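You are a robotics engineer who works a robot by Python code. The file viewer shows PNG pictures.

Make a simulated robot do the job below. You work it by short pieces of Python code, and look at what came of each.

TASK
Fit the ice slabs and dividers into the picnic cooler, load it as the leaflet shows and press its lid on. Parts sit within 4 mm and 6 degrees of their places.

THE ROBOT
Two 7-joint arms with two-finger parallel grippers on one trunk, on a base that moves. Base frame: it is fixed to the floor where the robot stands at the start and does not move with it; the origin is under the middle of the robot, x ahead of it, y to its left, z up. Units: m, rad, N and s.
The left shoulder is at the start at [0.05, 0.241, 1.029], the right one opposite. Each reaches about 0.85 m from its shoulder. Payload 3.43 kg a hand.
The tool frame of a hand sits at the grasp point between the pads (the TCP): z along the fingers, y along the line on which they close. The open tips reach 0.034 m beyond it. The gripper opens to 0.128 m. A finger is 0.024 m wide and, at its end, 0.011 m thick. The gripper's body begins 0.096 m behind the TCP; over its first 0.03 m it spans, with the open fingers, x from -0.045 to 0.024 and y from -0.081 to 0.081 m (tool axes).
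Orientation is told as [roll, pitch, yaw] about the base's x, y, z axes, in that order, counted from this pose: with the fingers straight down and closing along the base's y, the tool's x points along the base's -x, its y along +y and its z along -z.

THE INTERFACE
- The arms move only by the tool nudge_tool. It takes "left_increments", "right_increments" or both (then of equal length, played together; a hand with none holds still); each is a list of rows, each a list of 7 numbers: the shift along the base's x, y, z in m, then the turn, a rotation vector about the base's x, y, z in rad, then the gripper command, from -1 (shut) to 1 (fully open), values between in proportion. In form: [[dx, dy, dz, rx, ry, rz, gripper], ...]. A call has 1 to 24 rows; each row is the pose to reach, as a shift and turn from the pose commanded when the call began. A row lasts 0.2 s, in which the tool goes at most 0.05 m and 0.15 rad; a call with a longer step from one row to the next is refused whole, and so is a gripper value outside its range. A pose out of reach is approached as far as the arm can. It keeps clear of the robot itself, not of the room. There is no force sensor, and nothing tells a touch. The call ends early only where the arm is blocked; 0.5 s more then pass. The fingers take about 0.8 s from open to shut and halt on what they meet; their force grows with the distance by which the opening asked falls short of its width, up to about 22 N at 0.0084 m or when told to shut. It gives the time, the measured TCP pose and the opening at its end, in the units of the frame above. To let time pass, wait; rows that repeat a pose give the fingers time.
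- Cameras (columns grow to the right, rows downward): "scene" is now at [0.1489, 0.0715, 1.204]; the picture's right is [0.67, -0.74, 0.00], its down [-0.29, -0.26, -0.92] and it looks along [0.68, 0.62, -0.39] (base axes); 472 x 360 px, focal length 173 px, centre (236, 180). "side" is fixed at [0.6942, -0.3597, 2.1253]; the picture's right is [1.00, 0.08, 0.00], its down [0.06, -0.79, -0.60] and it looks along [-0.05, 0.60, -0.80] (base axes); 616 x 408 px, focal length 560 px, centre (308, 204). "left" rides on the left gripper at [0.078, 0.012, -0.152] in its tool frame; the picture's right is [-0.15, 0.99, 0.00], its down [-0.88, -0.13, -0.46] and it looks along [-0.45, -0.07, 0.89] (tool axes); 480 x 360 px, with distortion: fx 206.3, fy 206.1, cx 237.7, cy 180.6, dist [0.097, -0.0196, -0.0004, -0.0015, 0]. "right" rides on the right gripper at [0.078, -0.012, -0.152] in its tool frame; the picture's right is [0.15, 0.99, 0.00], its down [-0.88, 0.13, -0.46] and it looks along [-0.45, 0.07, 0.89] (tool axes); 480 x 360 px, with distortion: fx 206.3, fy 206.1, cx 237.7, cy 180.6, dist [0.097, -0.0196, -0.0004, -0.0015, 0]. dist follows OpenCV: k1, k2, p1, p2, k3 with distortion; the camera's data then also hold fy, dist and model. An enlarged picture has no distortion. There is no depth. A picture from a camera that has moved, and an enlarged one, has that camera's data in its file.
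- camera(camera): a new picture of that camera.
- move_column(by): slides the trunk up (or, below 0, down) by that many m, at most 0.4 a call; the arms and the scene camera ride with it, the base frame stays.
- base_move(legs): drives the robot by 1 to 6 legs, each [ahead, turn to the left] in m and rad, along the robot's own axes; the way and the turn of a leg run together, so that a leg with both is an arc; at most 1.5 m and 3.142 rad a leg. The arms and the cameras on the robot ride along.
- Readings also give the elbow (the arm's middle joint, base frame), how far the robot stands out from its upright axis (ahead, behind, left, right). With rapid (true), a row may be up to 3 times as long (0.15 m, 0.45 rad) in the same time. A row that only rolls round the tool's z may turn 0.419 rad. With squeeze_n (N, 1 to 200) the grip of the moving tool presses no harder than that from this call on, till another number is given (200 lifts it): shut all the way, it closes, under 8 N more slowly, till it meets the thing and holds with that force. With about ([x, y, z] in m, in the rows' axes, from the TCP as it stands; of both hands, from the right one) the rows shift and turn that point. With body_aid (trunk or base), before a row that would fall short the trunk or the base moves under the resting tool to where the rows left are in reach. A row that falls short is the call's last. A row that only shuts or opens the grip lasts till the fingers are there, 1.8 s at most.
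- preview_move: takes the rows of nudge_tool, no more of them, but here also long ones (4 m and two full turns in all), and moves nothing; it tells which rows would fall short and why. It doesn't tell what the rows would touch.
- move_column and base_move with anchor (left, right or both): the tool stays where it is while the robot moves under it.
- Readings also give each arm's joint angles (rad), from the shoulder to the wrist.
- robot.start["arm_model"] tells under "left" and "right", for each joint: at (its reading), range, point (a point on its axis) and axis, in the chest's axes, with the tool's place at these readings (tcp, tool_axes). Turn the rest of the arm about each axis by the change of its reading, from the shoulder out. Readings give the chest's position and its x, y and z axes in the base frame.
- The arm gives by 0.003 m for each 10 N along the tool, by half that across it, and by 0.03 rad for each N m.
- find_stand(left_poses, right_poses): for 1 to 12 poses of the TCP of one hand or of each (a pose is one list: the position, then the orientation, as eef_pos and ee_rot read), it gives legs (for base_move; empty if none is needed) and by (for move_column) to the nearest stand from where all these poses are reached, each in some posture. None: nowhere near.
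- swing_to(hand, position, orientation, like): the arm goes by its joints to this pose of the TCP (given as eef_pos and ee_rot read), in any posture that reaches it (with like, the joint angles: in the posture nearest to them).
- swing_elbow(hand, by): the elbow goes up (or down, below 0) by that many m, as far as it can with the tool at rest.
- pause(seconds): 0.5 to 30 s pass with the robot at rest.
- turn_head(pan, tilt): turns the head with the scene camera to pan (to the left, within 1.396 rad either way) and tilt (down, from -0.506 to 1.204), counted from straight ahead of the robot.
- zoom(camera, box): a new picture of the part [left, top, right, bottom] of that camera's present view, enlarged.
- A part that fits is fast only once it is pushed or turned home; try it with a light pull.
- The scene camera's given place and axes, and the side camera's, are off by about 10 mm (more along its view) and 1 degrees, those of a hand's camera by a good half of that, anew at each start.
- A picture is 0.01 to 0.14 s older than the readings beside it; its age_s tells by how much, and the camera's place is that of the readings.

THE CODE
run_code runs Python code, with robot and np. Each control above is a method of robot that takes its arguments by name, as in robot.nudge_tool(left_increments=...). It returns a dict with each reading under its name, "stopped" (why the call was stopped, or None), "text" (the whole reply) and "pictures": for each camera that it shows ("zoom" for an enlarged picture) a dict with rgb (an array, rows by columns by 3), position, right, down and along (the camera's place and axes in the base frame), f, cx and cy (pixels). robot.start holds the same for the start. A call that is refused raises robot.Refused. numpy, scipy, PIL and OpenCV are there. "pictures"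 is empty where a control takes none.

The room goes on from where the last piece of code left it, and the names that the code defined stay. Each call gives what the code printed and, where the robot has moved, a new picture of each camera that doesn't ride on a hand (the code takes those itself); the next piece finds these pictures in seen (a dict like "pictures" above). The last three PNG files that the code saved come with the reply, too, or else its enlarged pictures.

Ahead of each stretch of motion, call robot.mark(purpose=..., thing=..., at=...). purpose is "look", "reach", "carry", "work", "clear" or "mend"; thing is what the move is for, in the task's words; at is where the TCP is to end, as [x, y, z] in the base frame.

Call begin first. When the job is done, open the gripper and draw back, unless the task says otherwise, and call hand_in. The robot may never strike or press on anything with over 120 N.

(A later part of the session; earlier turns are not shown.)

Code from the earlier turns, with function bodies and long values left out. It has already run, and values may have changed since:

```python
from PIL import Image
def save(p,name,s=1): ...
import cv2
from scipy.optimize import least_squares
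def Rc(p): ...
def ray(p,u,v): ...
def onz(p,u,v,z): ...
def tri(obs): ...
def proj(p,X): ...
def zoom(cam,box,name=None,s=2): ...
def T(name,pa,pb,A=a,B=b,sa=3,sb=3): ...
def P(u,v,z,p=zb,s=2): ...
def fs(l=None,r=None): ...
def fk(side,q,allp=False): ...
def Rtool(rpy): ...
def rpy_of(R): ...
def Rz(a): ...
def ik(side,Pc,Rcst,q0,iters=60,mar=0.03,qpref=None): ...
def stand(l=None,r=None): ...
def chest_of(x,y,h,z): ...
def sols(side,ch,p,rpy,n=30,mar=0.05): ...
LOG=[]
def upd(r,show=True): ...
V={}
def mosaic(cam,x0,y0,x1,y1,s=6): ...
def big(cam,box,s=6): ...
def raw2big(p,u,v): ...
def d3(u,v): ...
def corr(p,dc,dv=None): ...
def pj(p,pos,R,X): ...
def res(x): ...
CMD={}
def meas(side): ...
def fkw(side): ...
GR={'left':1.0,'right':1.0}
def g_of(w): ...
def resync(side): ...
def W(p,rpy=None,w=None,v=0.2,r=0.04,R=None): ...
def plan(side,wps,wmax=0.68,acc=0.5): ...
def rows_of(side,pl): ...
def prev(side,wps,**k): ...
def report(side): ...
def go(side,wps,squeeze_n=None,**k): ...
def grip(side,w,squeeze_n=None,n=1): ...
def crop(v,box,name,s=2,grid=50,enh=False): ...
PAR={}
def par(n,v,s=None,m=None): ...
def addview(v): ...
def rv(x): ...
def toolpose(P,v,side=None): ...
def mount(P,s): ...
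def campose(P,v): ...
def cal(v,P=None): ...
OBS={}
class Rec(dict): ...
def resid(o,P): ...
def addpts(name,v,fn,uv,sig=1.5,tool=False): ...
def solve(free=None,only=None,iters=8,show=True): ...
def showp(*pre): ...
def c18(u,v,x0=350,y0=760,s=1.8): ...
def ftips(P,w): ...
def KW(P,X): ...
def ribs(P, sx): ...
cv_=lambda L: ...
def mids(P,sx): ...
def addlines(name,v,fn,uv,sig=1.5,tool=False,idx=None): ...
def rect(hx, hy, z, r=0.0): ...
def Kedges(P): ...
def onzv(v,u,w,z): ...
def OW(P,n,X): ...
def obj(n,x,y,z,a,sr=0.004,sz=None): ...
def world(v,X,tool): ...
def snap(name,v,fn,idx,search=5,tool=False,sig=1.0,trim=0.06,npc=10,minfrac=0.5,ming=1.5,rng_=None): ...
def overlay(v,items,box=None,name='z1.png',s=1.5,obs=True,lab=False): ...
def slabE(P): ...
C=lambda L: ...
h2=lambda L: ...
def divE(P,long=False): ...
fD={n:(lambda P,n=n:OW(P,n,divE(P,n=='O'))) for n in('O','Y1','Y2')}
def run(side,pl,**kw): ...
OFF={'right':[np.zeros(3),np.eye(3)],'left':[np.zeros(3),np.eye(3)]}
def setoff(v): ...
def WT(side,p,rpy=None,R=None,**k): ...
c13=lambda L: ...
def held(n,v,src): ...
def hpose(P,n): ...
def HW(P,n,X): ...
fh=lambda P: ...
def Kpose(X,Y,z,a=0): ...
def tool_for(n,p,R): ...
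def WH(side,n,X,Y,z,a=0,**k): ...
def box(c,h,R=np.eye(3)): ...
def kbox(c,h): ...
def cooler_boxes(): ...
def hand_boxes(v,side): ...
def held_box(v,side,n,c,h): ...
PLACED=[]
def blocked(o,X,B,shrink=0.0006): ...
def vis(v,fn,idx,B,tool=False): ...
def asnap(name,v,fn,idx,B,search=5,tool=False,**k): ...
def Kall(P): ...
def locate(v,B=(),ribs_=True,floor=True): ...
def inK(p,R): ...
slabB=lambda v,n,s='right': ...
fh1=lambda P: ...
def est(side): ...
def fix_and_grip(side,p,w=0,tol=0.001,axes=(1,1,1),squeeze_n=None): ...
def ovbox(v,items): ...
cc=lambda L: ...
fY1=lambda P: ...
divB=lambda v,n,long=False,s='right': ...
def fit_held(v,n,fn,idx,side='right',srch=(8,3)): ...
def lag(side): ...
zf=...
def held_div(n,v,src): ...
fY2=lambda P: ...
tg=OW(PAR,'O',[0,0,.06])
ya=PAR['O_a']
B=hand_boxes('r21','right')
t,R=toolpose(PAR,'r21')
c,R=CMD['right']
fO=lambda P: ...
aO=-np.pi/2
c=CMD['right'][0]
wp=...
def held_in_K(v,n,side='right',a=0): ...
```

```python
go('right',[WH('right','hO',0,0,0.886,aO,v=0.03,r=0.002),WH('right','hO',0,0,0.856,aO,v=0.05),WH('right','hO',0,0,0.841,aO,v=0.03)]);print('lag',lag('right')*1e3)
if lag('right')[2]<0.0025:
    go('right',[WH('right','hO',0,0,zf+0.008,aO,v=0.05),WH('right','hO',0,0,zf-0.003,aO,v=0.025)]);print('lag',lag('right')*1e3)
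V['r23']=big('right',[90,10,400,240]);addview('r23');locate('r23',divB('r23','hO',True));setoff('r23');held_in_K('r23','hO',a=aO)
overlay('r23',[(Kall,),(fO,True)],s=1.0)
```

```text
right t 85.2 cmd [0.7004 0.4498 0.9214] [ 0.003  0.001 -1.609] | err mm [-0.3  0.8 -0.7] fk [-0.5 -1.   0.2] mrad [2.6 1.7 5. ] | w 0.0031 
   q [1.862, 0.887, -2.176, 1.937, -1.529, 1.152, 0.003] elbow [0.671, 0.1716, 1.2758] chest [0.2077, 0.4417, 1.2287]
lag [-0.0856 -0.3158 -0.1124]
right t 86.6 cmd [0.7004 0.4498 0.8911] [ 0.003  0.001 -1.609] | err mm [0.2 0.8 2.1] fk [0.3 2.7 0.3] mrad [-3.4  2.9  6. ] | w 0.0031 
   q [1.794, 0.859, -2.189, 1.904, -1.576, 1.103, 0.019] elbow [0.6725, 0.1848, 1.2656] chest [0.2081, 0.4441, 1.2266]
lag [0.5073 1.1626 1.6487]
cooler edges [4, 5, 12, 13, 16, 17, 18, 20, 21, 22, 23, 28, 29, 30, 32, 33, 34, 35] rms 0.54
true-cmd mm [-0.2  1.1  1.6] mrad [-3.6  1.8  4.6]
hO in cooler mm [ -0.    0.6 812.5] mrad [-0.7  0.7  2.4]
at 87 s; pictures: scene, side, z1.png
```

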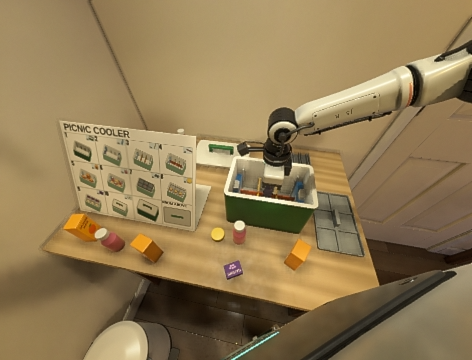

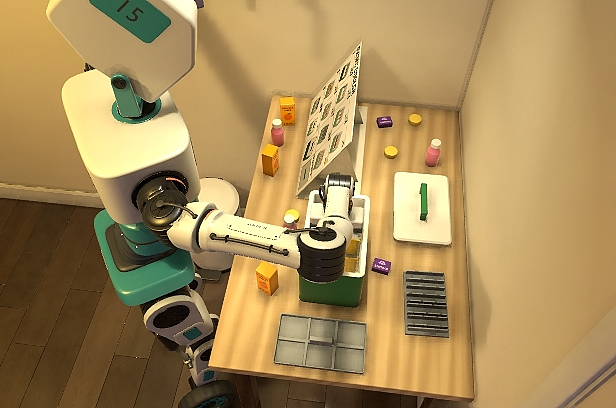

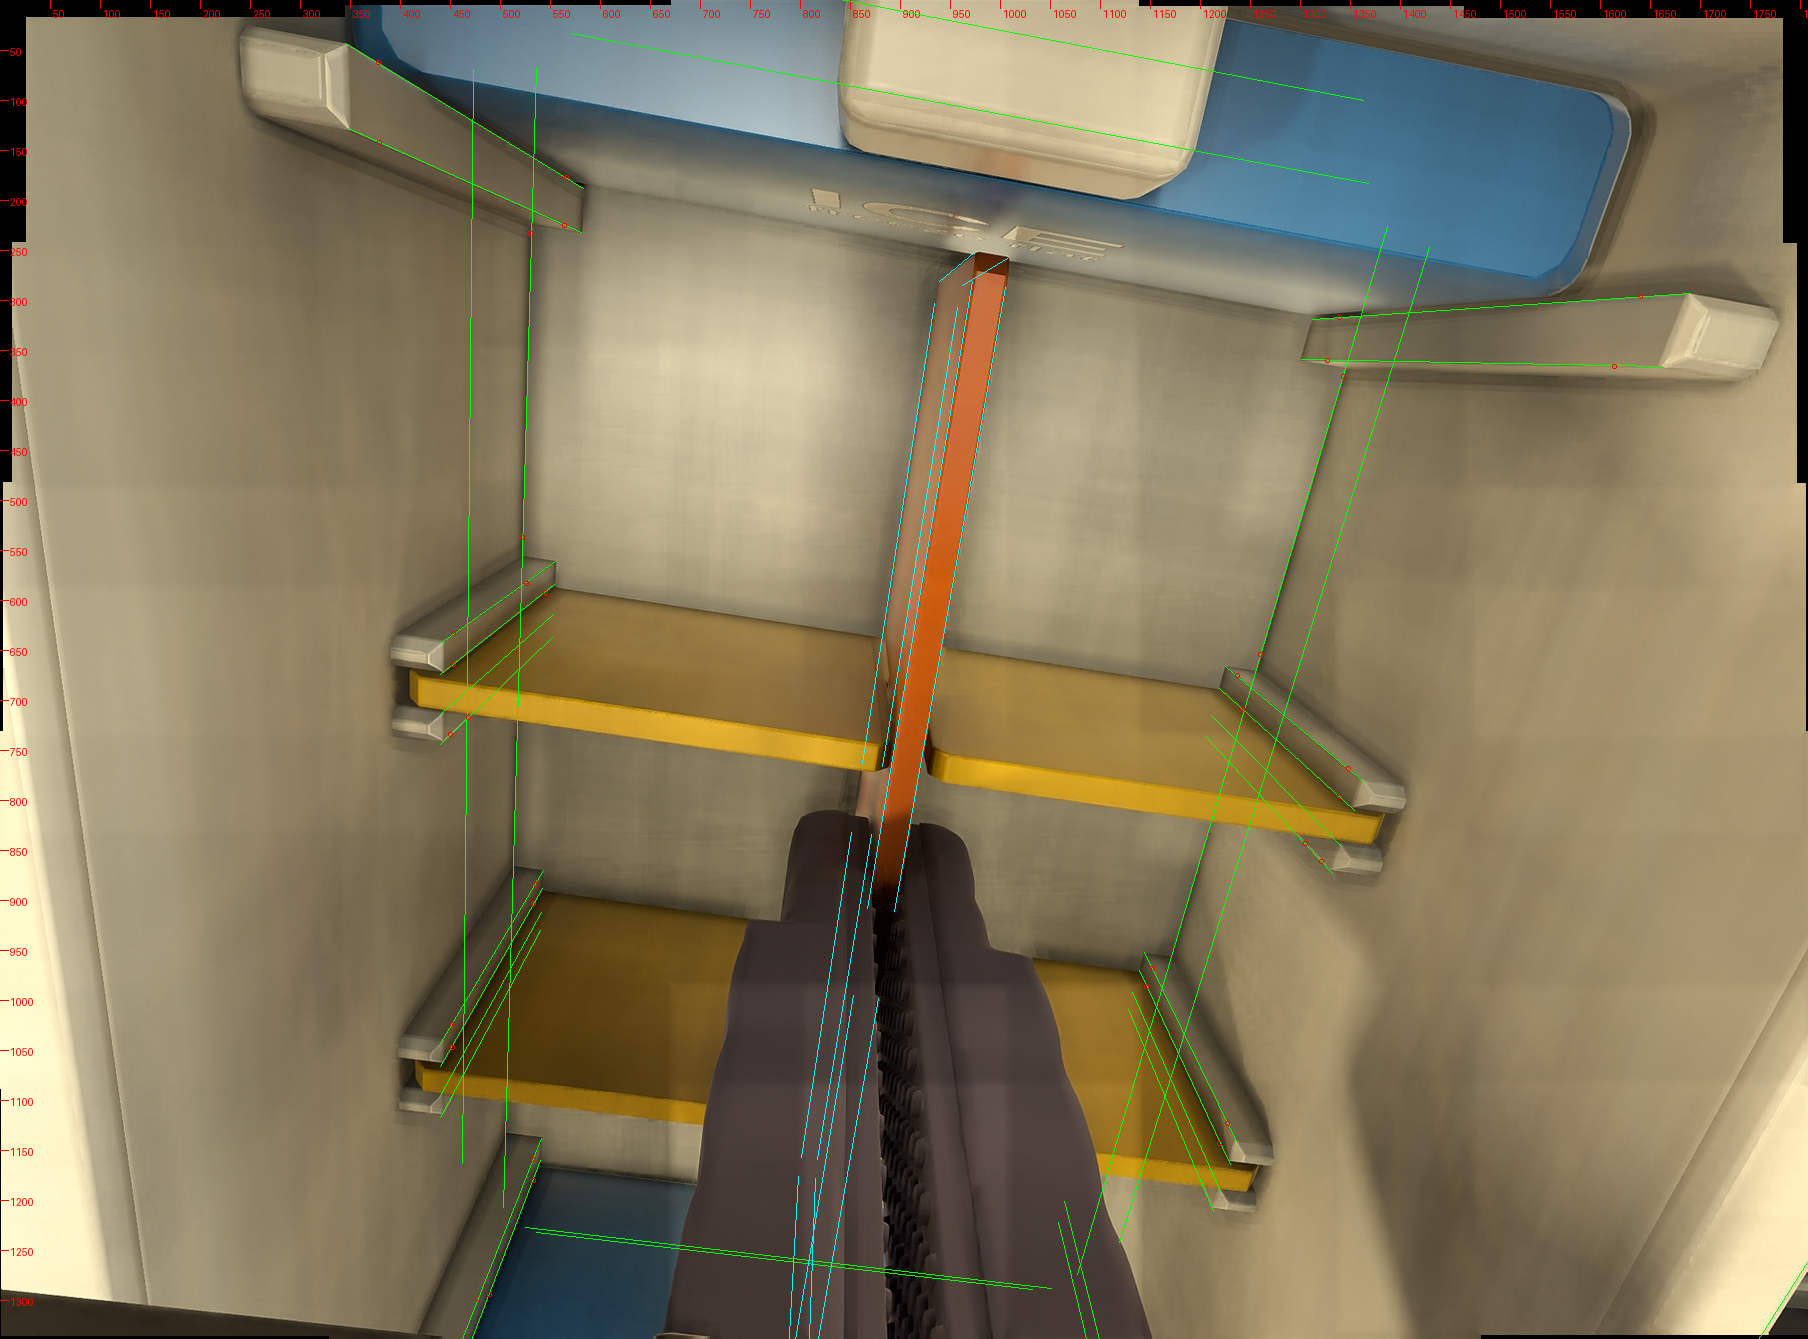

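```python
PLACED.append(lambda:kbox([0,0,PAR['K_zf']+.035],[.002,.088,.035]))
solve(show=False);showp('K_','c_','p_')
zoom('side',[70,170,290,408],'z1.png',2.5)
r=robot.camera(camera='left');save(r['pictures']['left'],'z2.png',2)
BASE=(0.2085,0.442,0.553)
for p in([0.935,1.015,0.84,0,0,0],[0.935,1.015,0.84,0,-0.15,0.5],[0.935,1.015,0.84,0,-0.25,0.5],[0.935,1.015,0.84,0,-0.35,0.5],[0.98,0.843,0.92,0,0,0],[0.98,0.843,0.92,0,-0.12,0.2],[0.945,0.655,0.88,0,0,0]):
    print(p,stand(l=[p]),stand(r=[p]))
```

```text
K_x=700.3±0.2, K_y=449.5±0.2, K_a=-35.6±1.0, K_z=799.4±0.9, K_H=156.7±0.6, K_ax=80.1±0.1, K_ay=125.1±0.2, K_bx=66.9±0.1, K_by=112.1±0.2, K_zf=14.0±0.7, K_yt=89.6±0.1, K_wt=3.0±0.0, K_dt=7.9±0.1, K_ht=116.4±0.7, K_yc=29.5±0.0, K_g=2.6±0.0, K_ws=4.0±0.0, K_ds=5.9±0.1, K_hs=83.0±0.7
c_scene0=-8.1±1.3, c_scene1=10.8±1.3, c_scene2=19.8±1.2, c_scene3=-13.0±2.0, c_scene4=1.2±2.0, c_scene5=-0.9±1.9, c_side0=3.6±3.0, c_side1=-5.1±2.5, c_side2=2.1±1.8, c_side3=0.3±1.6, c_side4=-3.8±2.0, c_side5=-8.9±1.2, c_left0=-2.3±2.5, c_left1=-0.2±2.6, c_left2=-2.6±1.9, c_left3=-12.6±4.1, c_left4=0.4±3.8, c_left5=-6.0±2.1, c_right0=-2.7±0.1, c_right1=1.3±0.3, c_right2=3.5±0.6, c_right3=5.5±0.5, c_right4=8.0±0.6, c_right5=0.6±0.9
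p_lf_br_0=572.3±0.7, p_lf_br_1=668.8±0.7, p_lf_br_2=801.8±1.5, p_lf_tr_0=723.3±0.7, p_lf_tr_1=662.8±0.7, p_lf_tr_2=1062.4±1.1, p_lf_base_0=764.8±2.7, p_lf_base_1=661.8±1.1, p_lf_base_2=799.2±4.6, p_lf_bl_0=585.2±1.6, p_lf_bl_1=1086.4±2.5, p_lf_bl_2=805.4±3.1, p_B1_0=571.8±0.5, p_B1_1=523.5±0.5, p_B1_2=892.0±1.0, p_C1_0=570.4±0.6, p_C1_1=591.0±0.6, p_C1_2=816.3±1.2, p_B2_0=493.0±0.9, p_B2_1=884.8±1.2, p_B2_2=893.8±1.9, p_B3_0=981.9±1.1, p_B3_1=844.1±1.5, p_B3_2=893.8±1.5, p_tfl_0=449.5±1.1, p_tfl_1=1112.8±2.4, p_tfl_2=799.3±3.0, p_R1a_0=503.9±0.6, p_R1a_1=514.1±0.6, p_R1a_2=816.3±1.2, p_R1b_0=483.0±0.6, p_R1b_1=554.8±0.7, p_R1b_2=815.8±1.2, p_J2a_0=509.8±0.7, p_J2a_1=782.6±0.8, p_J2a_2=892.2±1.5, p_J2b_0=497.0±0.7, p_J2b_1=741.4±0.8, p_J2b_2=893.0±1.4, p_J2c_0=465.2±0.7, p_J2c_1=751.0±0.8, p_J2c_2=893.4±1.5, p_J2d_0=478.1±0.8, p_J2d_1=792.7±0.9, p_J2d_2=893.4±1.8, p_J1a_0=558.3±0.6, p_J1a_1=365.0±0.6, p_J1a_2=893.1±1.2, p_J1b_0=542.1±0.6, p_J1b_1=335.4±0.6, p_J1b_2=892.2±1.2, p_J1c_0=503.9±0.6, p_J1c_1=357.0±0.6, p_J1c_2=891.4±1.2, p_J1d_0=519.3±0.7, p_J1d_1=386.0±0.6, p_J1d_2=892.0±1.2, p_Y2n_0=882.8±1.3, p_Y2n_1=273.4±1.1, p_Y2n_2=877.9±1.8, p_Y2f_0=1013.0±1.4, p_Y2f_1=275.1±1.1, p_Y2f_2=877.1±1.7, p_I1_0=945.4±1.3, p_I1_1=422.0±0.9, p_I1_2=909.0±1.7, p_I2_0=946.2±1.3, p_I2_1=377.8±0.9, p_I2_2=908.6±1.7, p_trayh_0=655.7±0.7, p_trayh_1=216.0±0.6, p_trayh_2=826.7±1.3, p_tnr_0=414.9±1.2, p_tnr_1=135.9±1.0, p_tnr_2=793.3±3.2, p_R2a_0=849.2±0.4, p_R2a_1=426.1±0.3, p_R2a_2=818.9±1.1, p_R2b_0=856.5±0.3, p_R2b_1=458.3±0.3, p_R2b_2=816.8±1.0, p_R2c_0=812.1±0.5, p_R2c_1=469.0±0.4, p_R2c_2=815.5±1.4, p_R2d_0=804.6±0.5, p_R2d_1=436.6±0.4, p_R2d_2=817.6±1.3
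[0.935, 1.015, 0.84, 0, 0, 0] None None
[0.935, 1.015, 0.84, 0, -0.15, 0.5] None None
[0.935, 1.015, 0.84, 0, -0.25, 0.5] None None
[0.935, 1.015, 0.84, 0, -0.35, 0.5] None None
[0.98, 0.843, 0.92, 0, 0, 0] None None
[0.98, 0.843, 0.92, 0, -0.12, 0.2] None None
[0.945, 0.655, 0.88, 0, 0, 0] [  0.208   0.442 -58.327  -0.2  ] [ 0.208  0.442 91.673 -0.1  ]
at 87 s; pictures: scene, side, z1.png, z2.png
```

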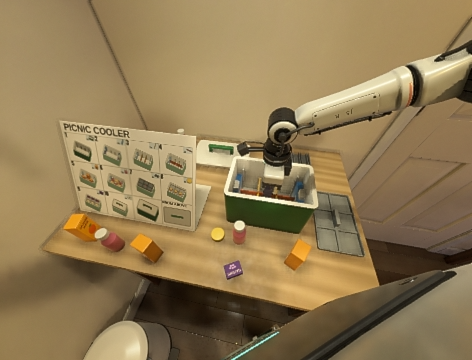

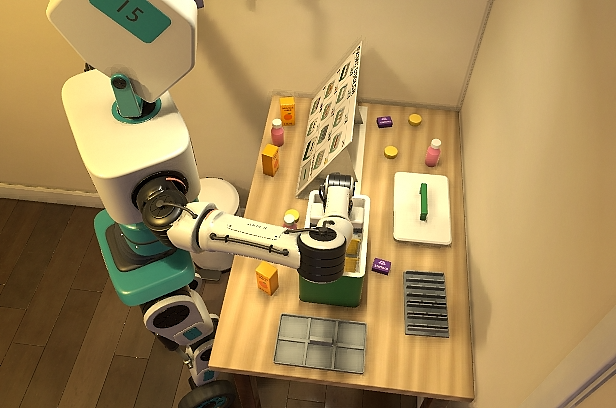

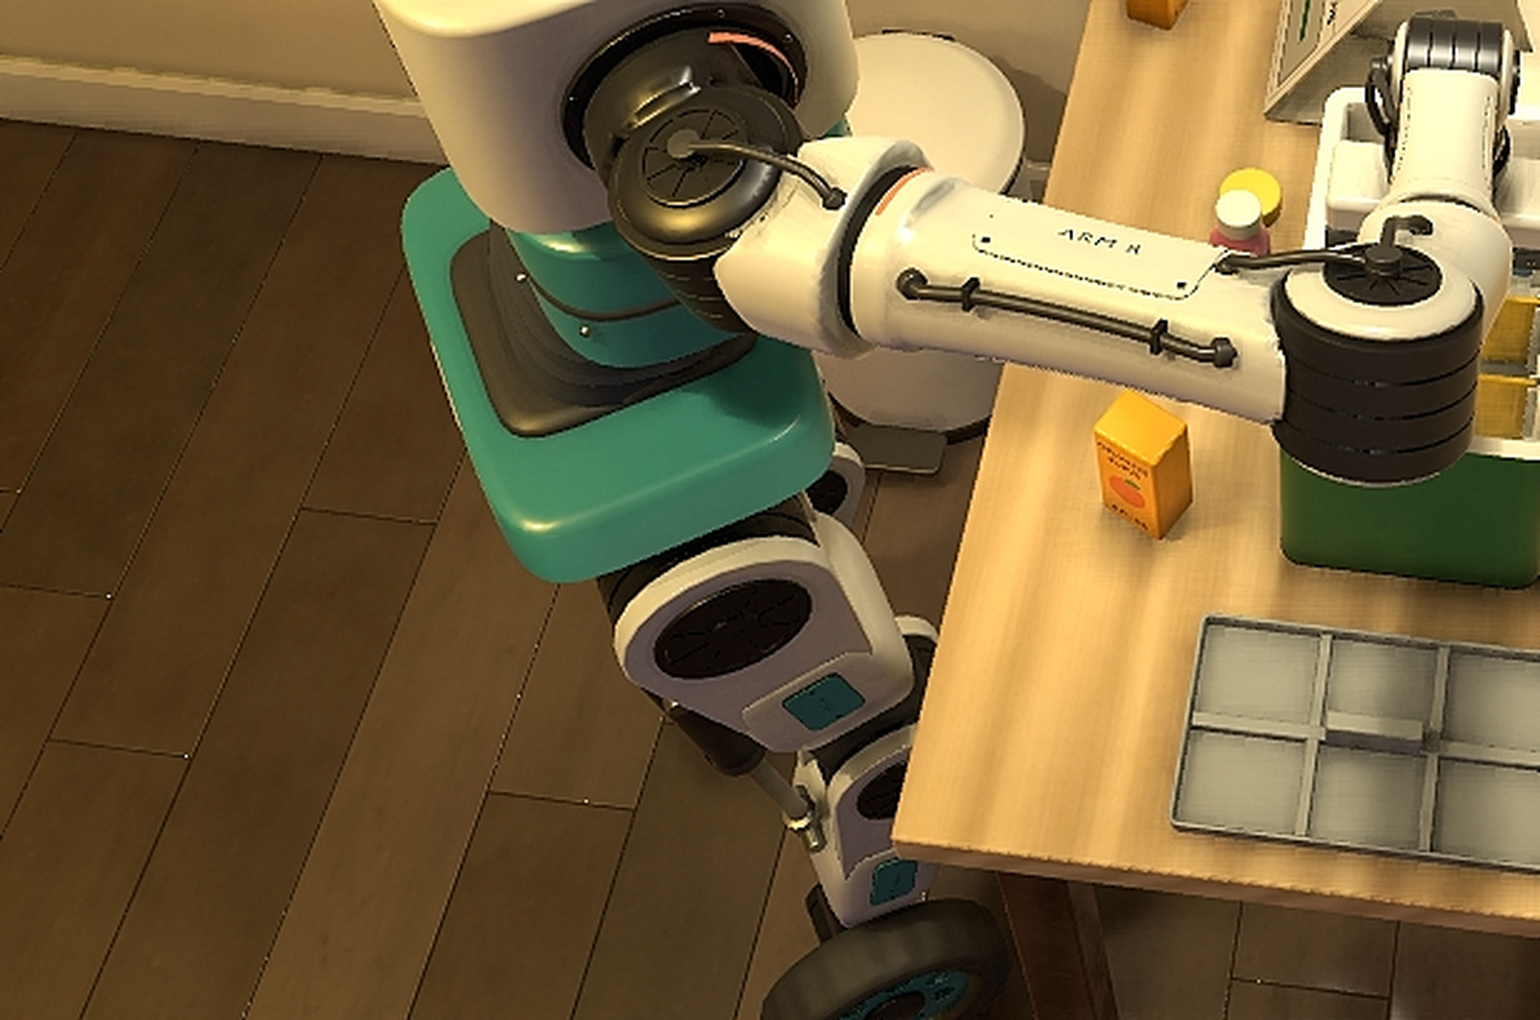

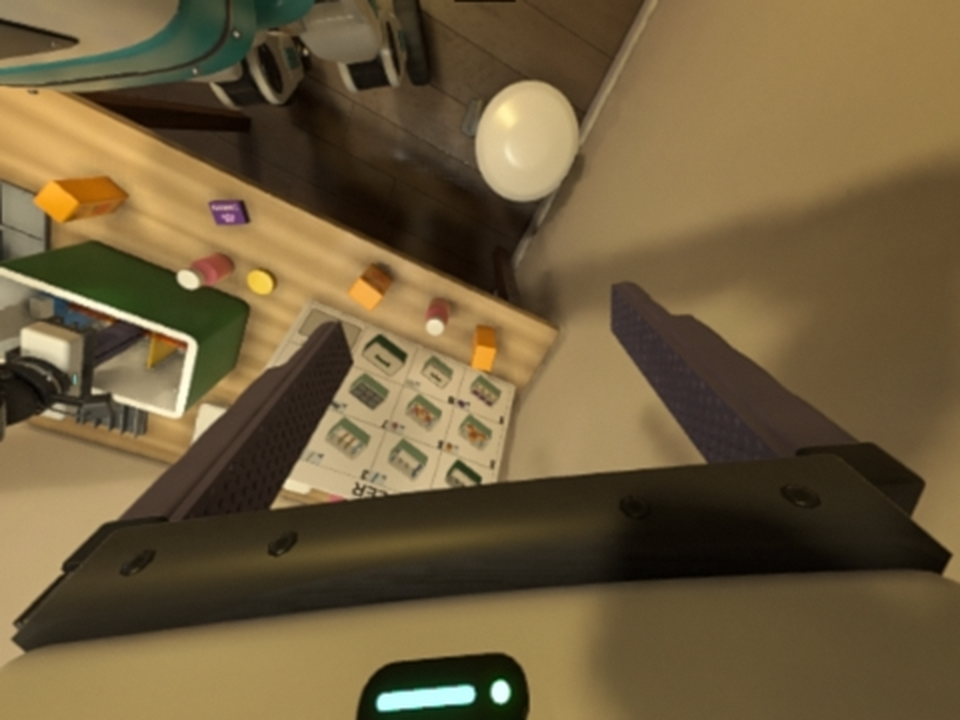

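```python
zz=zoom('side',[70,170,290,408]);zz=dict(zz);zz['cam']='side';zz['cx']-=.5;zz['cy']-=.5;V['d4']=zz
ch=np.array([0.2085,0.442,0]);Rh=Rz(0.553);cd=cal('d4');f25=lambda u,v:((u+.5)/2.5-.5,(v+.5)/2.5-.5)
def rr(x):
    a_,b_,w,z=x;X=np.array([[-a_,-w,z],[-a_,w,z],[b_,-w,z]])@Rh.T+ch
    return (proj(cd,X)-np.array([f25(515,560),f25(395,185),f25(850,420)])).ravel()
s=least_squares(rr,[.15,.07,.19,.87]);print('pelvis',s.x,s.fun)
for n,(u,v),zs in[('hip',(732,628),(.65,.7,.75)),('wheel hub',(895,1010),(.1,.13,.15)),('wheel front',(1005,950),(.13,.16)),('wheel top',(880,915),(.22,.26,.3)),('pedal',(900,470),(.02,)),('pedal r',(943,470),(.02,))]:
    print(n,[(Rh.T@(onz(cd,*f25(u,v),z)-ch)).round(3) for z in zs],onz(cd,*f25(u,v),zs[0]))
pl_=r['pictures']['left']
for n,(u,v) in dict(wheelfront=(210,42),wheelout=(214,30),ped1=(231,65),ped2=(236,51)).items(): print(n,[(Rh.T@(onz(pl_,u,v,z)-ch)).round(3) for z in(.02,.13)],onz(pl_,u,v,.02))
print('edge',[onzv('r1',u,v,.7985) for u,v in[(850,0),(1493,680)]],[onzv('s1',u,v,.7985) for u,v in[(12,824),(600,950),(1090,1063)]])
# leaflet, straightened from the hand picture
src=np.float32([(500,787),(791,352)]);c1=cal('r1')
P0=np.array([PAR[f'p_lf_br_{k}'] for k in range(3)]);P1=np.array([PAR[f'p_lf_tr_{k}'] for k in range(3)]);P2=np.array([PAR[f'p_lf_bl_{k}'] for k in range(3)]);P2[2]=P0[2]
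eu=(P0-P2)/np.linalg.norm(P0-P2);ev=(P0-P1);ev-=eu*(ev@eu);Lv=np.linalg.norm(ev);ev/=Lv;Lu=np.linalg.norm(P0-P2);TL=P2-ev*Lv;print(Lu,Lv,TL)
def leaf(v,u0,v0,u1,v1,k=12000):
    us,vs_=np.meshgrid(np.arange(u0,u1,1/k),np.arange(v0,v1,1/k));X=TL+us[...,None]*eu+vs_[...,None]*ev
    q=proj(cal(v),X.reshape(-1,3)).reshape(*us.shape,2).astype(np.float32);return cv2.remap(V[v]['rgb'],q[...,0],q[...,1],cv2.INTER_CUBIC)
Image.fromarray(np.hstack([leaf('s1',0.12,0.135,0.21,0.215,10000),leaf('r1',0.12,0.135,0.21,0.215,10000)])).save('z1.png')
Image.fromarray(np.hstack([leaf('s1',0.02,0.225,0.11,0.305,10000),leaf('r1',0.02,0.225,0.11,0.305,10000)])).save('z2.png')
```

```text
pelvis [0.1231 0.0806 0.1488 0.8762] [ 0.5895 -0.8236 -0.9095  0.3024  0.2348  0.5747]
hip [array([-0.03 , -0.122,  0.65 ]), array([-0.029, -0.15 ,  0.7  ]), array([-0.028, -0.177,  0.75 ])] [0.2472 0.3222 0.65  ]
wheel hub [array([-0.029, -0.212,  0.1  ]), array([-0.028, -0.223,  0.13 ]), array([-0.028, -0.23 ,  0.15 ])] [0.2957 0.2463 0.1   ]
wheel front [array([ 0.071, -0.218,  0.13 ]), array([ 0.07 , -0.228,  0.16 ])] [0.3832 0.2941 0.13  ]
wheel top [array([-0.011, -0.179,  0.22 ]), array([-0.011, -0.195,  0.26 ]), array([-0.011, -0.211,  0.3  ])] [0.293  0.2837 0.22  ]
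pedal [array([0.162, 0.314, 0.02 ])] [0.1816 0.7945 0.02  ]
pedal r [array([0.201, 0.295, 0.02 ])] [0.2243 0.7983 0.02  ]
wheelfront [array([0.052, 0.195, 0.02 ]), array([0.064, 0.205, 0.13 ])] [0.1501 0.6351 0.02  ]
wheelout [array([0.001, 0.23 , 0.02 ]), array([0.018, 0.238, 0.13 ])] [0.089  0.6384 0.02  ]
ped1 [array([0.181, 0.299, 0.02 ]), array([0.184, 0.301, 0.13 ])] [0.2054 0.7909 0.02  ]
ped2 [array([0.116, 0.34 , 0.02 ]), array([0.124, 0.34 , 0.13 ])] [0.1283 0.7921 0.02  ]
edge [array([0.4272, 0.5882, 0.7985]), array([0.4497, 1.1139, 0.7985])] [array([0.4495, 1.1136, 0.7985]), array([0.44  , 0.7892, 0.7985]), array([0.4301, 0.5516, 0.7985])]
0.4177766799467653 0.3013204224293385 [0.7363 1.0817 1.0624]
at 87 s; pictures: z1.png, z2.png
```

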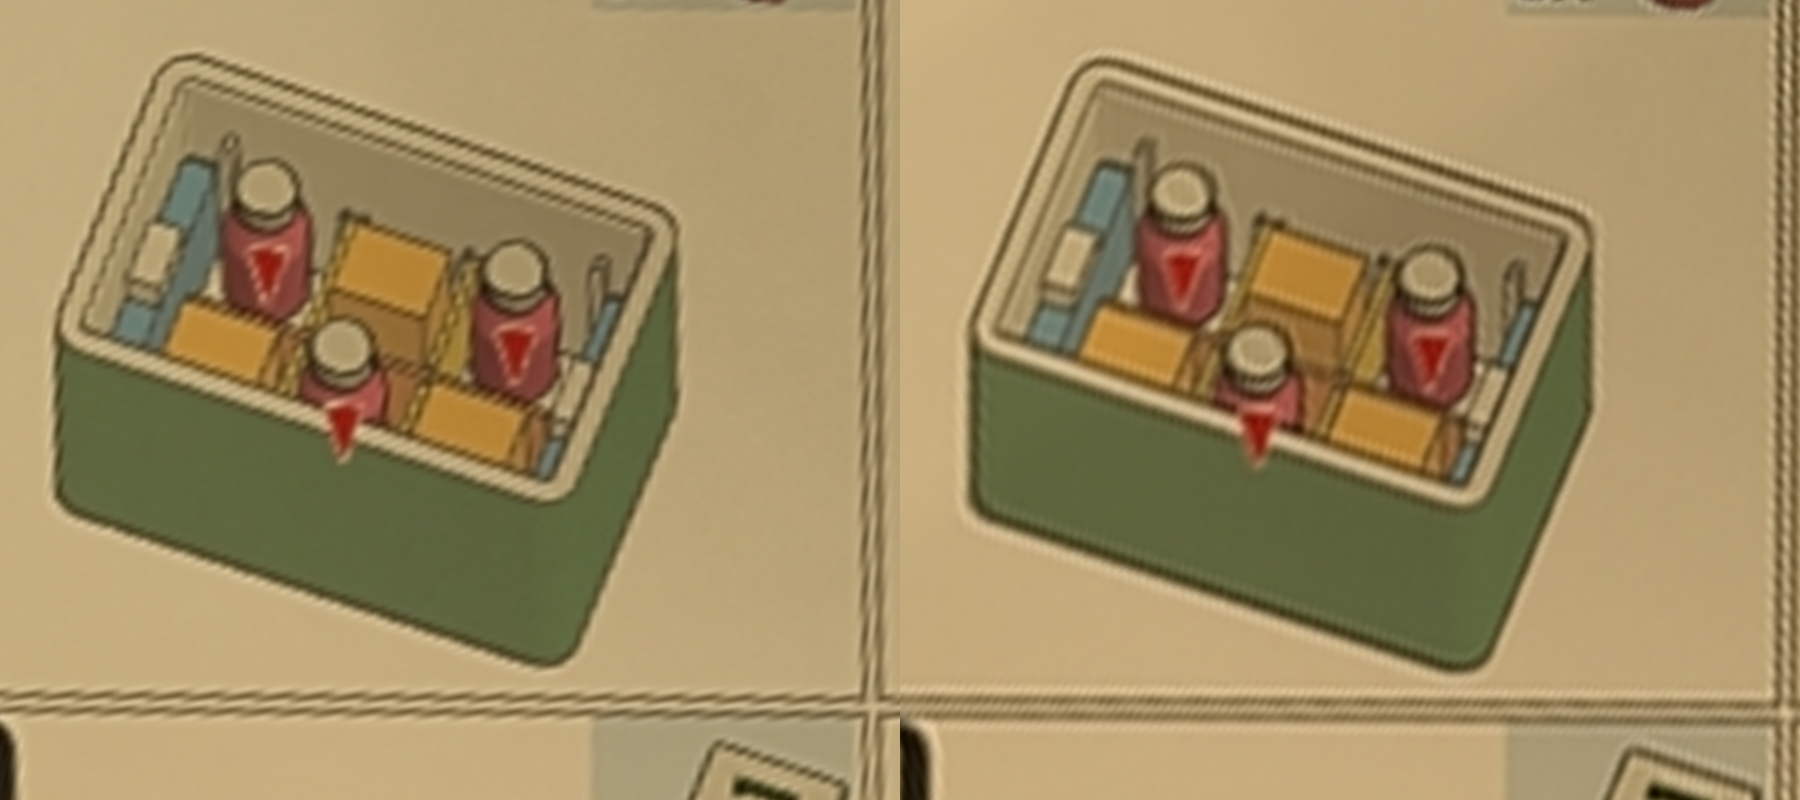

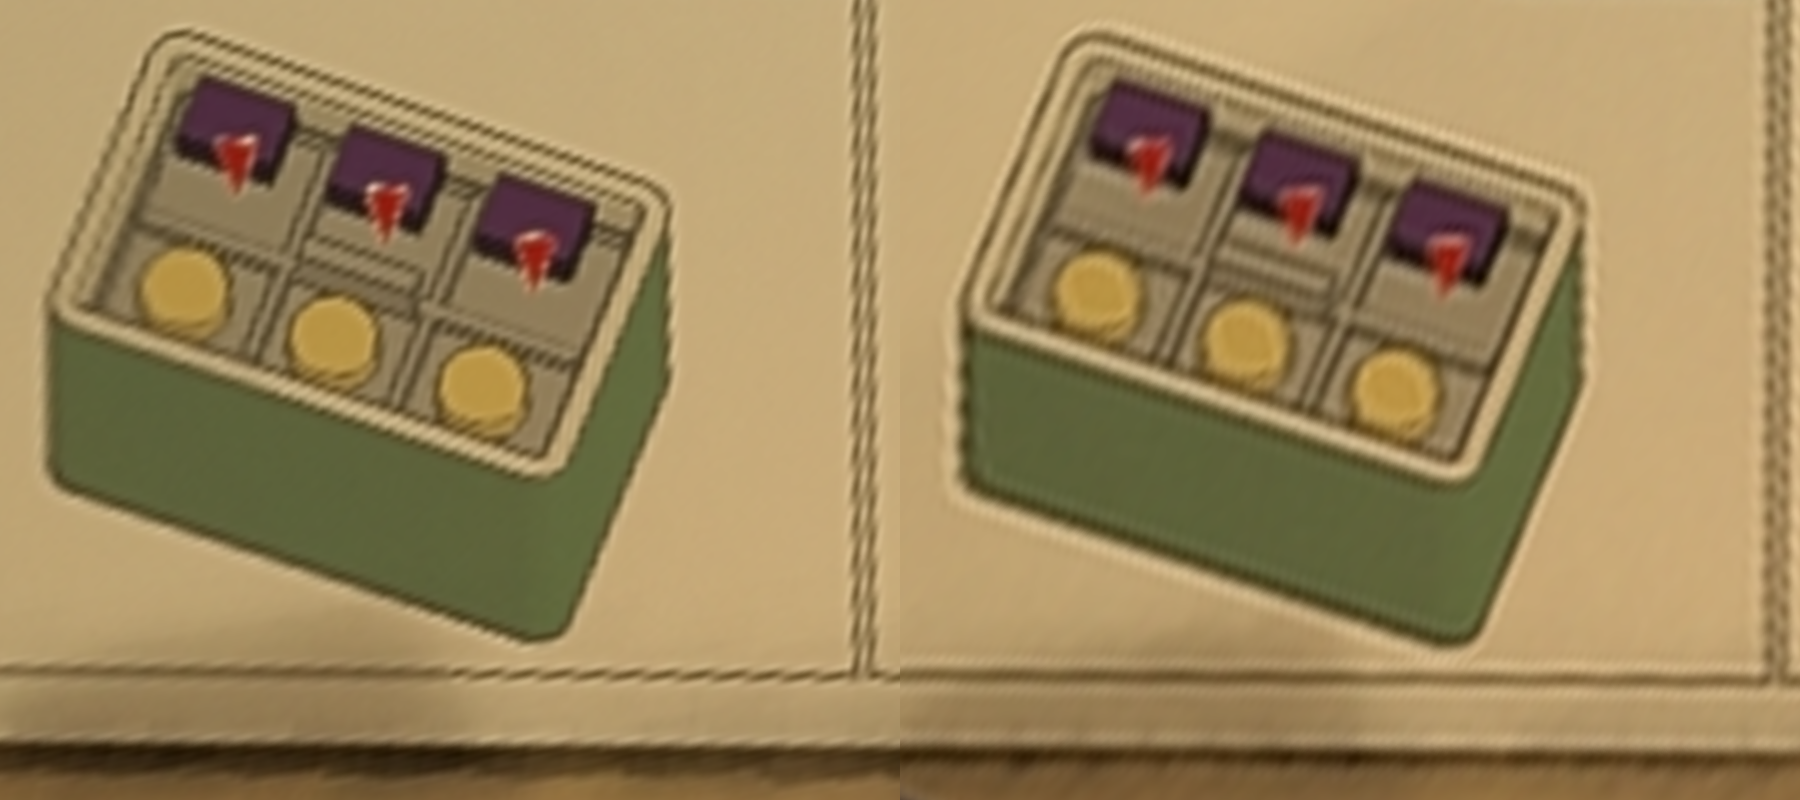

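```python
ZT=0.7985
def boxE(hx,hy,H,r=0.002):
    e=0.3*r
    E=rect(hx-e,hy-e,H-e,.003)+rect(hx-e,hy-e,e,.003)+[[[sx*(hx-e),sy*(hy-e),.004],[sx*(hx-e),sy*(hy-e),H-.004]] for sx in(-1,1) for sy in(-1,1)]
    return np.array(E)
par('J_hx',.017,.002);par('J_hy',.022,.002);par('J_H',.094,.003);par('ZT',ZT,.002)
juE=lambda P:boxE(P['J_hx'],P['J_hy'],P['J_H'])
def TW(P,n,X): return np.array(X,float)@rv([0,0,P[n+'_a']]).T+np.array([P[n+'_x'],P[n+'_y'],P['ZT']])
def tobj(n,x,y,a): par(n+'_x',x);par(n+'_y',y);par(n+'_a',a)
tobj('J1',.5309,.3609,np.radians(60.5));tobj('J2',.4875,.7669,np.radians(-17.3))
X3=[tri([(cal('s1'),*a_),(cal('l1'),*b_)])[0] for a_,b_ in[((268,612),(1013,496)),((195,615),(1072,507)),((143,701),(1087,440)),((221,698),(1024,430))]];print(np.array(X3))
m=np.mean(X3,0);d=X3[0]+X3[1]-X3[2]-X3[3];tobj('J3',m[0],m[1],np.arctan2(d[1],d[0])-np.pi/2)
fJ={n:(lambda P,n=n:TW(P,n,juE(P))) for n in('J1','J2','J3')}
def selfbox(n,h): return (TW(PAR,n,[0,0,h[2]]),np.array(h),Rz(PAR[n+'_a']))
def scene_boxes(v): return cooler_boxes()+hand_boxes(v,'left')+hand_boxes(v,'right')
for srch in(7,4):
    for n,views in dict(J1=['s1','d1','r5'],J2=['s1','d1','r1','l1'],J3=['s1','l1']).items():
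        for v in views: I=asnap(n+'e@'+v,v,fJ[n],range(12),scene_boxes(v)+[selfbox(n,[.0168,.0218,.047])],srch,sig=1.3,minfrac=0.6)
    solve(show=False)
showp('J','ZT')
for n in OBS:
    if n[0]=='J' and n[2]=='e': print(n,OBS[n]['idx'],resid(OBS[n],PAR).round(1))
overlay('s1',[(fJ['J2'],),(fJ['J3'],)],name='z1.png',s=2)
overlay('l1',[(fJ['J2'],),(fJ['J3'],)],name='z2.png',s=2)
```

```text
[[0.5394 0.9702 0.8941]
 [0.5329 1.0046 0.8931]
 [0.49   0.9942 0.8936]
 [0.4967 0.9587 0.8958]]
J_hx=18.0±0.1, J_hy=22.8±0.1, J_H=94.6±0.5, J1_x=530.8±0.3, J1_y=360.2±0.3, J1_a=1063.6±5.0, J2_x=487.0±0.5, J2_y=766.4±0.5, J2_a=-314.1±5.6, J3_x=514.7±0.7, J3_y=982.6±0.8, J3_a=-1369.0±8.9
ZT=800.3±0.8
J1e@s1 [ 0  1  2  3  5  7  9 10 11] [-0.1 -0.2  1.4  1.3  0.5  0.8 -1.7 -1.5 -0.   0.5  0.   0.2  0.1 -0.1  3.4 -0.5 -2.3 -1.1]
J1e@d1 [ 0  1  2  3  4  6  8  9 10] [ 0.5  0.7 -0.6 -0.9  0.1  0.3 -0.3 -0.  -0.6 -0.3  0.4  0.7 -0.5 -0.3  1.4  0.5 -1.1 -0.6]
J1e@r5 [ 1  2  8 10 11] [-0.2 -0.1 -0.1 -0.6 -0.  -0.8  0.6  1.4 -1.7 -1.5]
J2e@s1 [ 0  1  3  4  6  9 10] [-0.5 -0.8  0.5  0.5  0.  -0.1 -1.  -0.9 -0.2 -0.4 -0.7 -0.1 -0.4 -0.4]
J2e@d1 [ 1  2  3  5  6  8 10 11] [-0.4 -0.3  0.2  0.   0.4  0.1 -0.3 -0.3  0.1  0.2  0.5  0.1  1.1  1.4 -0.9 -0.9]
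J2e@r1 [ 0  1  3  5  6  8 10 11] [-0.6  0.2  1.1  0.6 -0.5 -0.4 -0.2  1.1  0.1 -0.6 -0.3  0.2  0.1 -0.1  0.7  0.7]
J2e@l1 [ 0  1  2  3  4  6  8  9 10] [ 2.6  2.4 -0.1 -0.2  0.4  0.5 -1.3 -1.5  0.3  0.3  1.   1.7  0.6 -0.  -0.9 -0.5  1.5  0.9]
J3e@s1 [ 0  1  2  3  6  8 10 11] [ 0.3  0.8 -1.  -0.5  1.7  1.8 -0.3 -0.1 -0.3  0.1  0.7  0.5  0.9  1.2 -0.9 -1.1]
J3e@l1 [ 0  1  2  3  5  6  8 10 11] [ 0.9  1.1 -1.  -0.8  1.   1.  -0.7  0.1 -1.5 -0.6 -0.8 -0.3 -0.1 -0.2  0.3  0.2  0.3  0.8]
at 87 s; pictures: z1.png, z2.png
```

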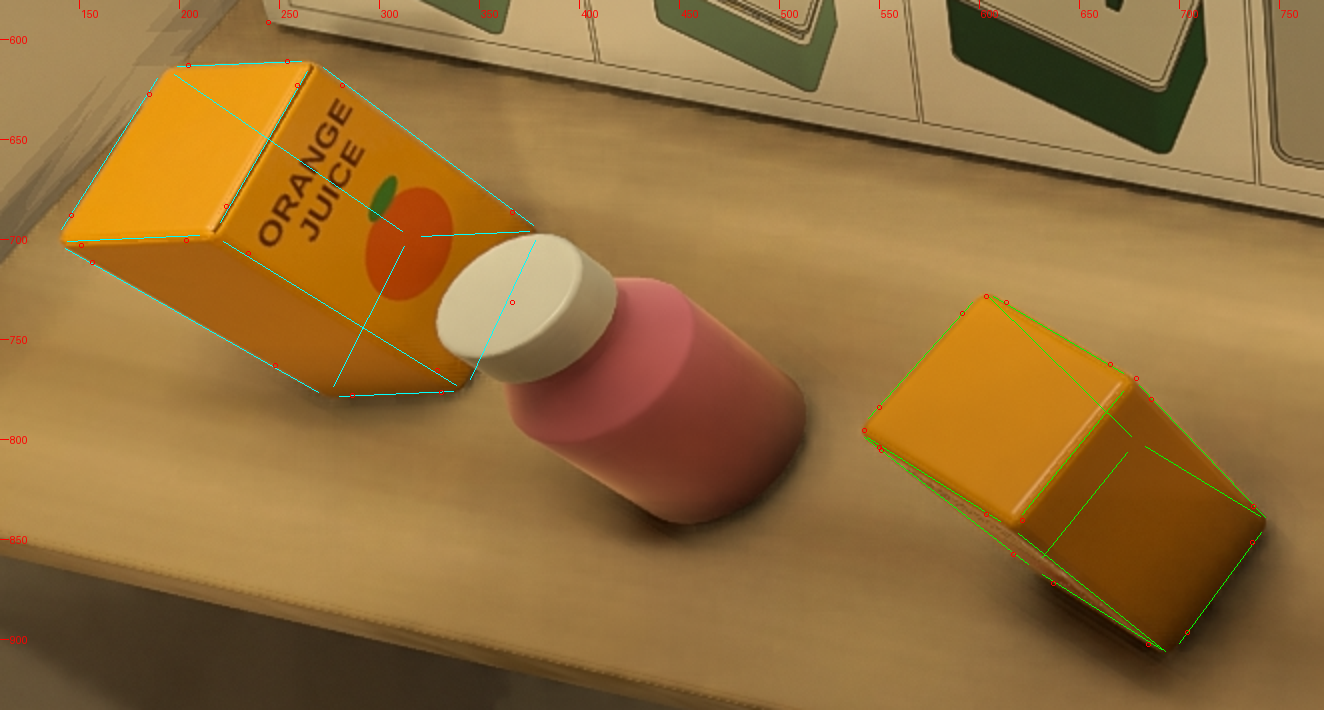

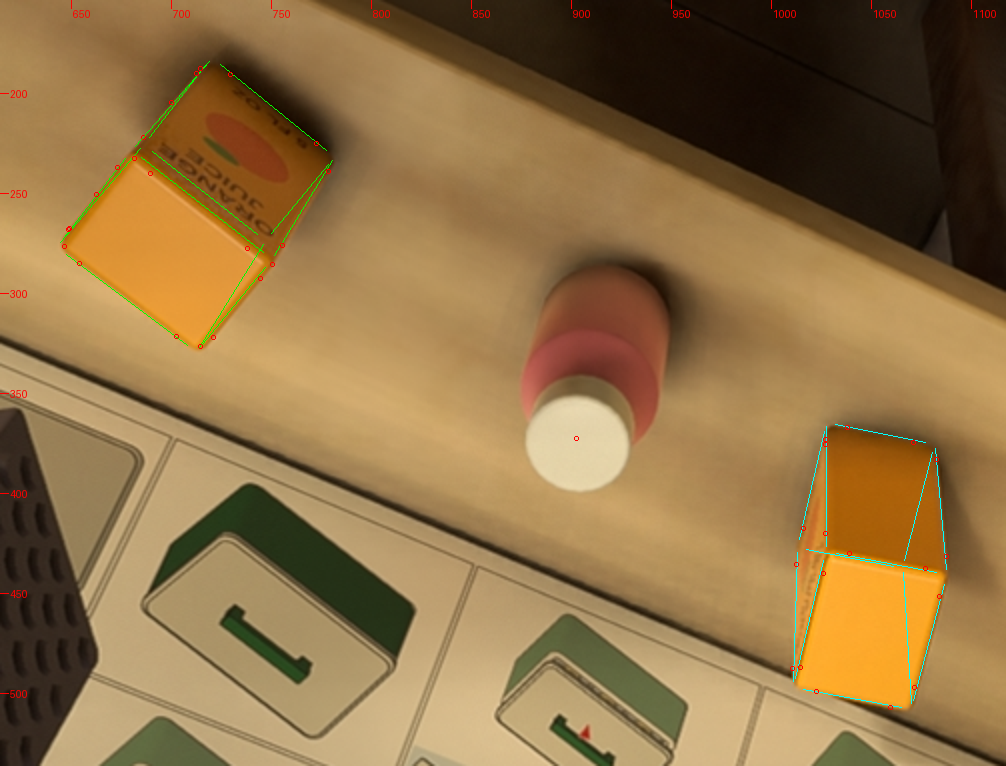

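```python
robot.mark(purpose='clear',thing='divider',at=[0.70,0.45,1.02])
grip('right',0.021)
c=CMD['right'][0].copy();OFF['right']=[np.array([0.0,-0.0003,-0.001]),np.eye(3)]
tg=TW(PAR,'J2',[0,0,PAR['J_H']-0.016+0.034]);ya=PAR['J2_a']
robot.mark(purpose='reach',thing='juice box',at=[round(float(x),3) for x in tg])
wp=[W(c+[0,0,0.035],v=0.1,r=0.004),W(c+[-0.003,0.003,0.15],v=0.2,r=0.03),WT('right',[tg[0]+0.012,tg[1]-0.02,1.02],[0,0,ya-0.08],w=0.072,v=0.22,r=0.05),WT('right',tg+[0,0,0.035],[0,0,ya],v=0.15,r=0.01),WT('right',tg,v=0.06)]
prev('right',wp)
```

```text
right t 87.1 cmd [0.7004 0.4498 0.8911] [ 0.003  0.001 -1.609] | err mm [ 1.2  1.7 -0.6] fk [1.6 1.8 0.5] mrad [-4.4  3.   6. ] | w 0.0208 
   q [1.791, 0.855, -2.19, 1.902, -1.58, 1.1, 0.021] elbow [0.6777, 0.1854, 1.2663] chest [0.2095, 0.4424, 1.2286]
21 rows: every row is in reach
at 87 s; pictures: scene, side
```

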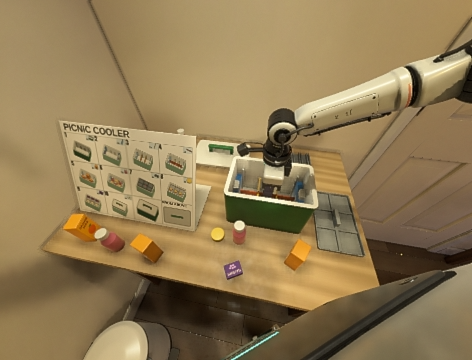

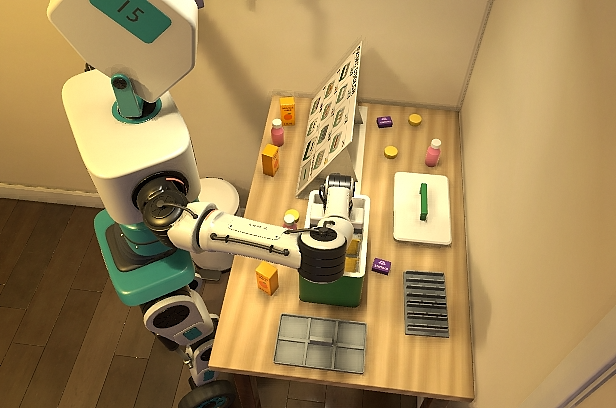

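```python
go('right',wp)
V['r24']=big('right',[150,60,400,240]);addview('r24')
def fit_view(v,items,srch=(14,4),show=True):
    """items: name, fn, edges, own boxes; only the view's pose is freed"""
    for s_ in srch:
        for n,fn,idx,B in items: I=asnap(n+'e@'+v,v,fn,idx,scene_boxes(v)+B,s_,sig=1.5,minfrac=0.6)
        solve(free=lambda k:k.startswith(f'v_{v}_'),only=lambda m:m.endswith('@'+v),show=False)
    if show:
        for n,*_ in items:
            o=OBS.get(n+'e@'+v);print(n,None if o is None else (o['idx'],resid(o,PAR).round(1)))
jb=lambda n:[selfbox(n,[.0178,.0226,.047])]
fit_view('r24',[('J2',fJ['J2'],range(12),jb('J2'))]);setoff('r24')
t,R=toolpose(PAR,'r24');print('top in tool',R.T@(TW(PAR,'J2',[0,0,PAR['J_H']])-t))
overlay('r24',[(fJ['J2'],),(fJ['J3'],)],box=[0,0,1480,1060],s=1.2)
```

```text
right t 91.7 cmd [0.487  0.7667 0.9139] [ 0.     0.    -0.314] | err mm [ 0.5 -1.1 12.8] fk [-0.6 -1.3 13.6] mrad [30.1 -7.7 -0.9] | w 0.0704 
   q [1.66, -0.216, -1.904, 1.274, -1.396, 1.243, -0.822] elbow [0.5875, 0.4931, 1.2471] chest [0.2065, 0.4393, 1.2293]
Traceback (most recent call last):
  File "code51", line 12, in <module>
    fit_view('r24',[('J2',fJ['J2'],range(12),jb('J2'))]);setoff('r24')
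    ~~~~~~~~^^^^^^^^^^^^^^^^^^^^^^^^^^^^^^^^^^^^^^^^^^^^
  File "code51", line 7, in fit_view
    solve(free=lambda k:k.startswith(f'v_{v}_'),only=lambda m:m.endswith('@'+v),show=False)
    ~~~~~^^^^^^^^^^^^^^^^^^^^^^^^^^^^^^^^^^^^^^^^^^^^^^^^^^^^^^^^^^^^^^^^^^^^^^^^^^^^^^^^^^
  File "code19", line 51, in solve
    obs,deps=zip(*[(o,[k for k in d if k in ix]) for o,d in zip(obs,deps) if any(k in ix for k in d)])
    ^^^^^^^^
ValueError: not enough values to unpack (expected 2, got 0)
at 92 s; pictures: scene, side, 680_zoom.png, 681_zoom.png, 682_zoom.png
```

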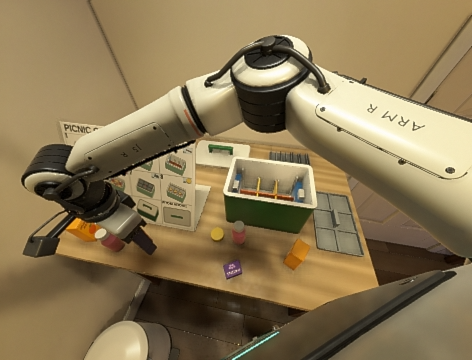

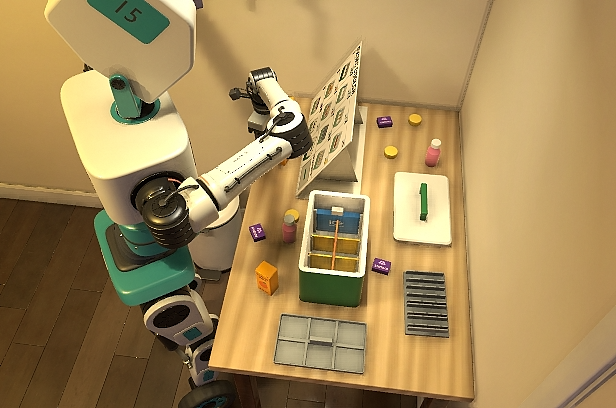

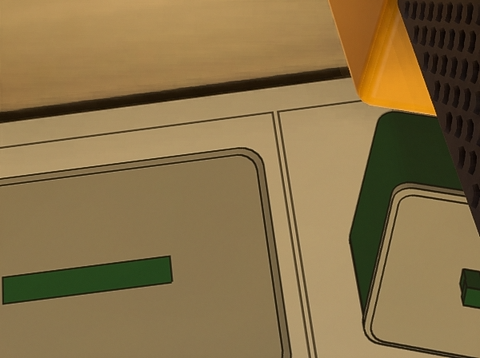

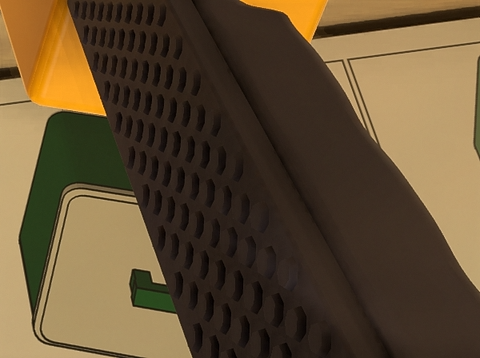

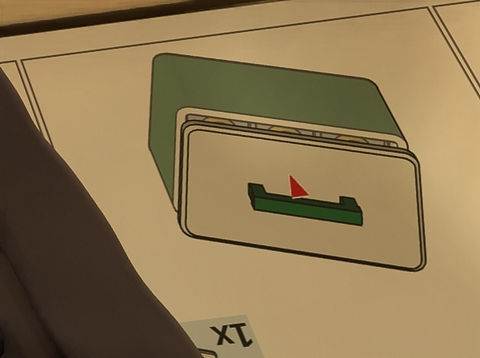

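```python
overlay('r24',[(fJ['J2'],),(fJ['J3'],)],box=[0,0,1480,1060],s=1.2)
V['s24']=big('scene',[60,190,190,275]);addview('s24');overlay('s24',[(fJ['J2'],),(fJ['J3'],)],box=[0,0,780,510],s=2,name='z2.png')
print(LOG[-1]['text'])
```

```text
clock: 91.7
left_eef_pos: [0.2943, 0.8695, 1.3674]
left_ee_rot: [0.002, -0.002, 0.553]
left_width: 0.1281
left_joint angles: [-0.014, 2.368, 0.695, 1.59, -0.646, 2.009, -2.594]
left_elbow: [0.0341, 0.8601, 1.4604]
right_eef_pos: [0.4875, 0.7656, 0.9267]
right_ee_rot: [0.031, 0.002, -0.315]
right_width: 0.0704
right_joint angles: [1.66, -0.216, -1.904, 1.274, -1.396, 1.243, -0.822]
right_elbow: [0.5875, 0.4931, 1.2471]
right joints allow a turn about the tool's z of: [2.967, -2.094]
trunk travel left (down, up): [-0.4, 0.001]
robot x, y, heading: [0.2078, 0.4379, 0.555]
stands out: [0.47, 0.28, 0.521, 0.303]
chest position: [0.2065, 0.4393, 1.2293]
chest axes: [[0.8511, 0.5251, 0.0028], [-0.5251, 0.8511, 0.0013], [-0.0017, -0.0026, 1.0]]
head pan, tilt: [-0.401, 0.852]
at 92 s; pictures: z1.png, z2.png
```

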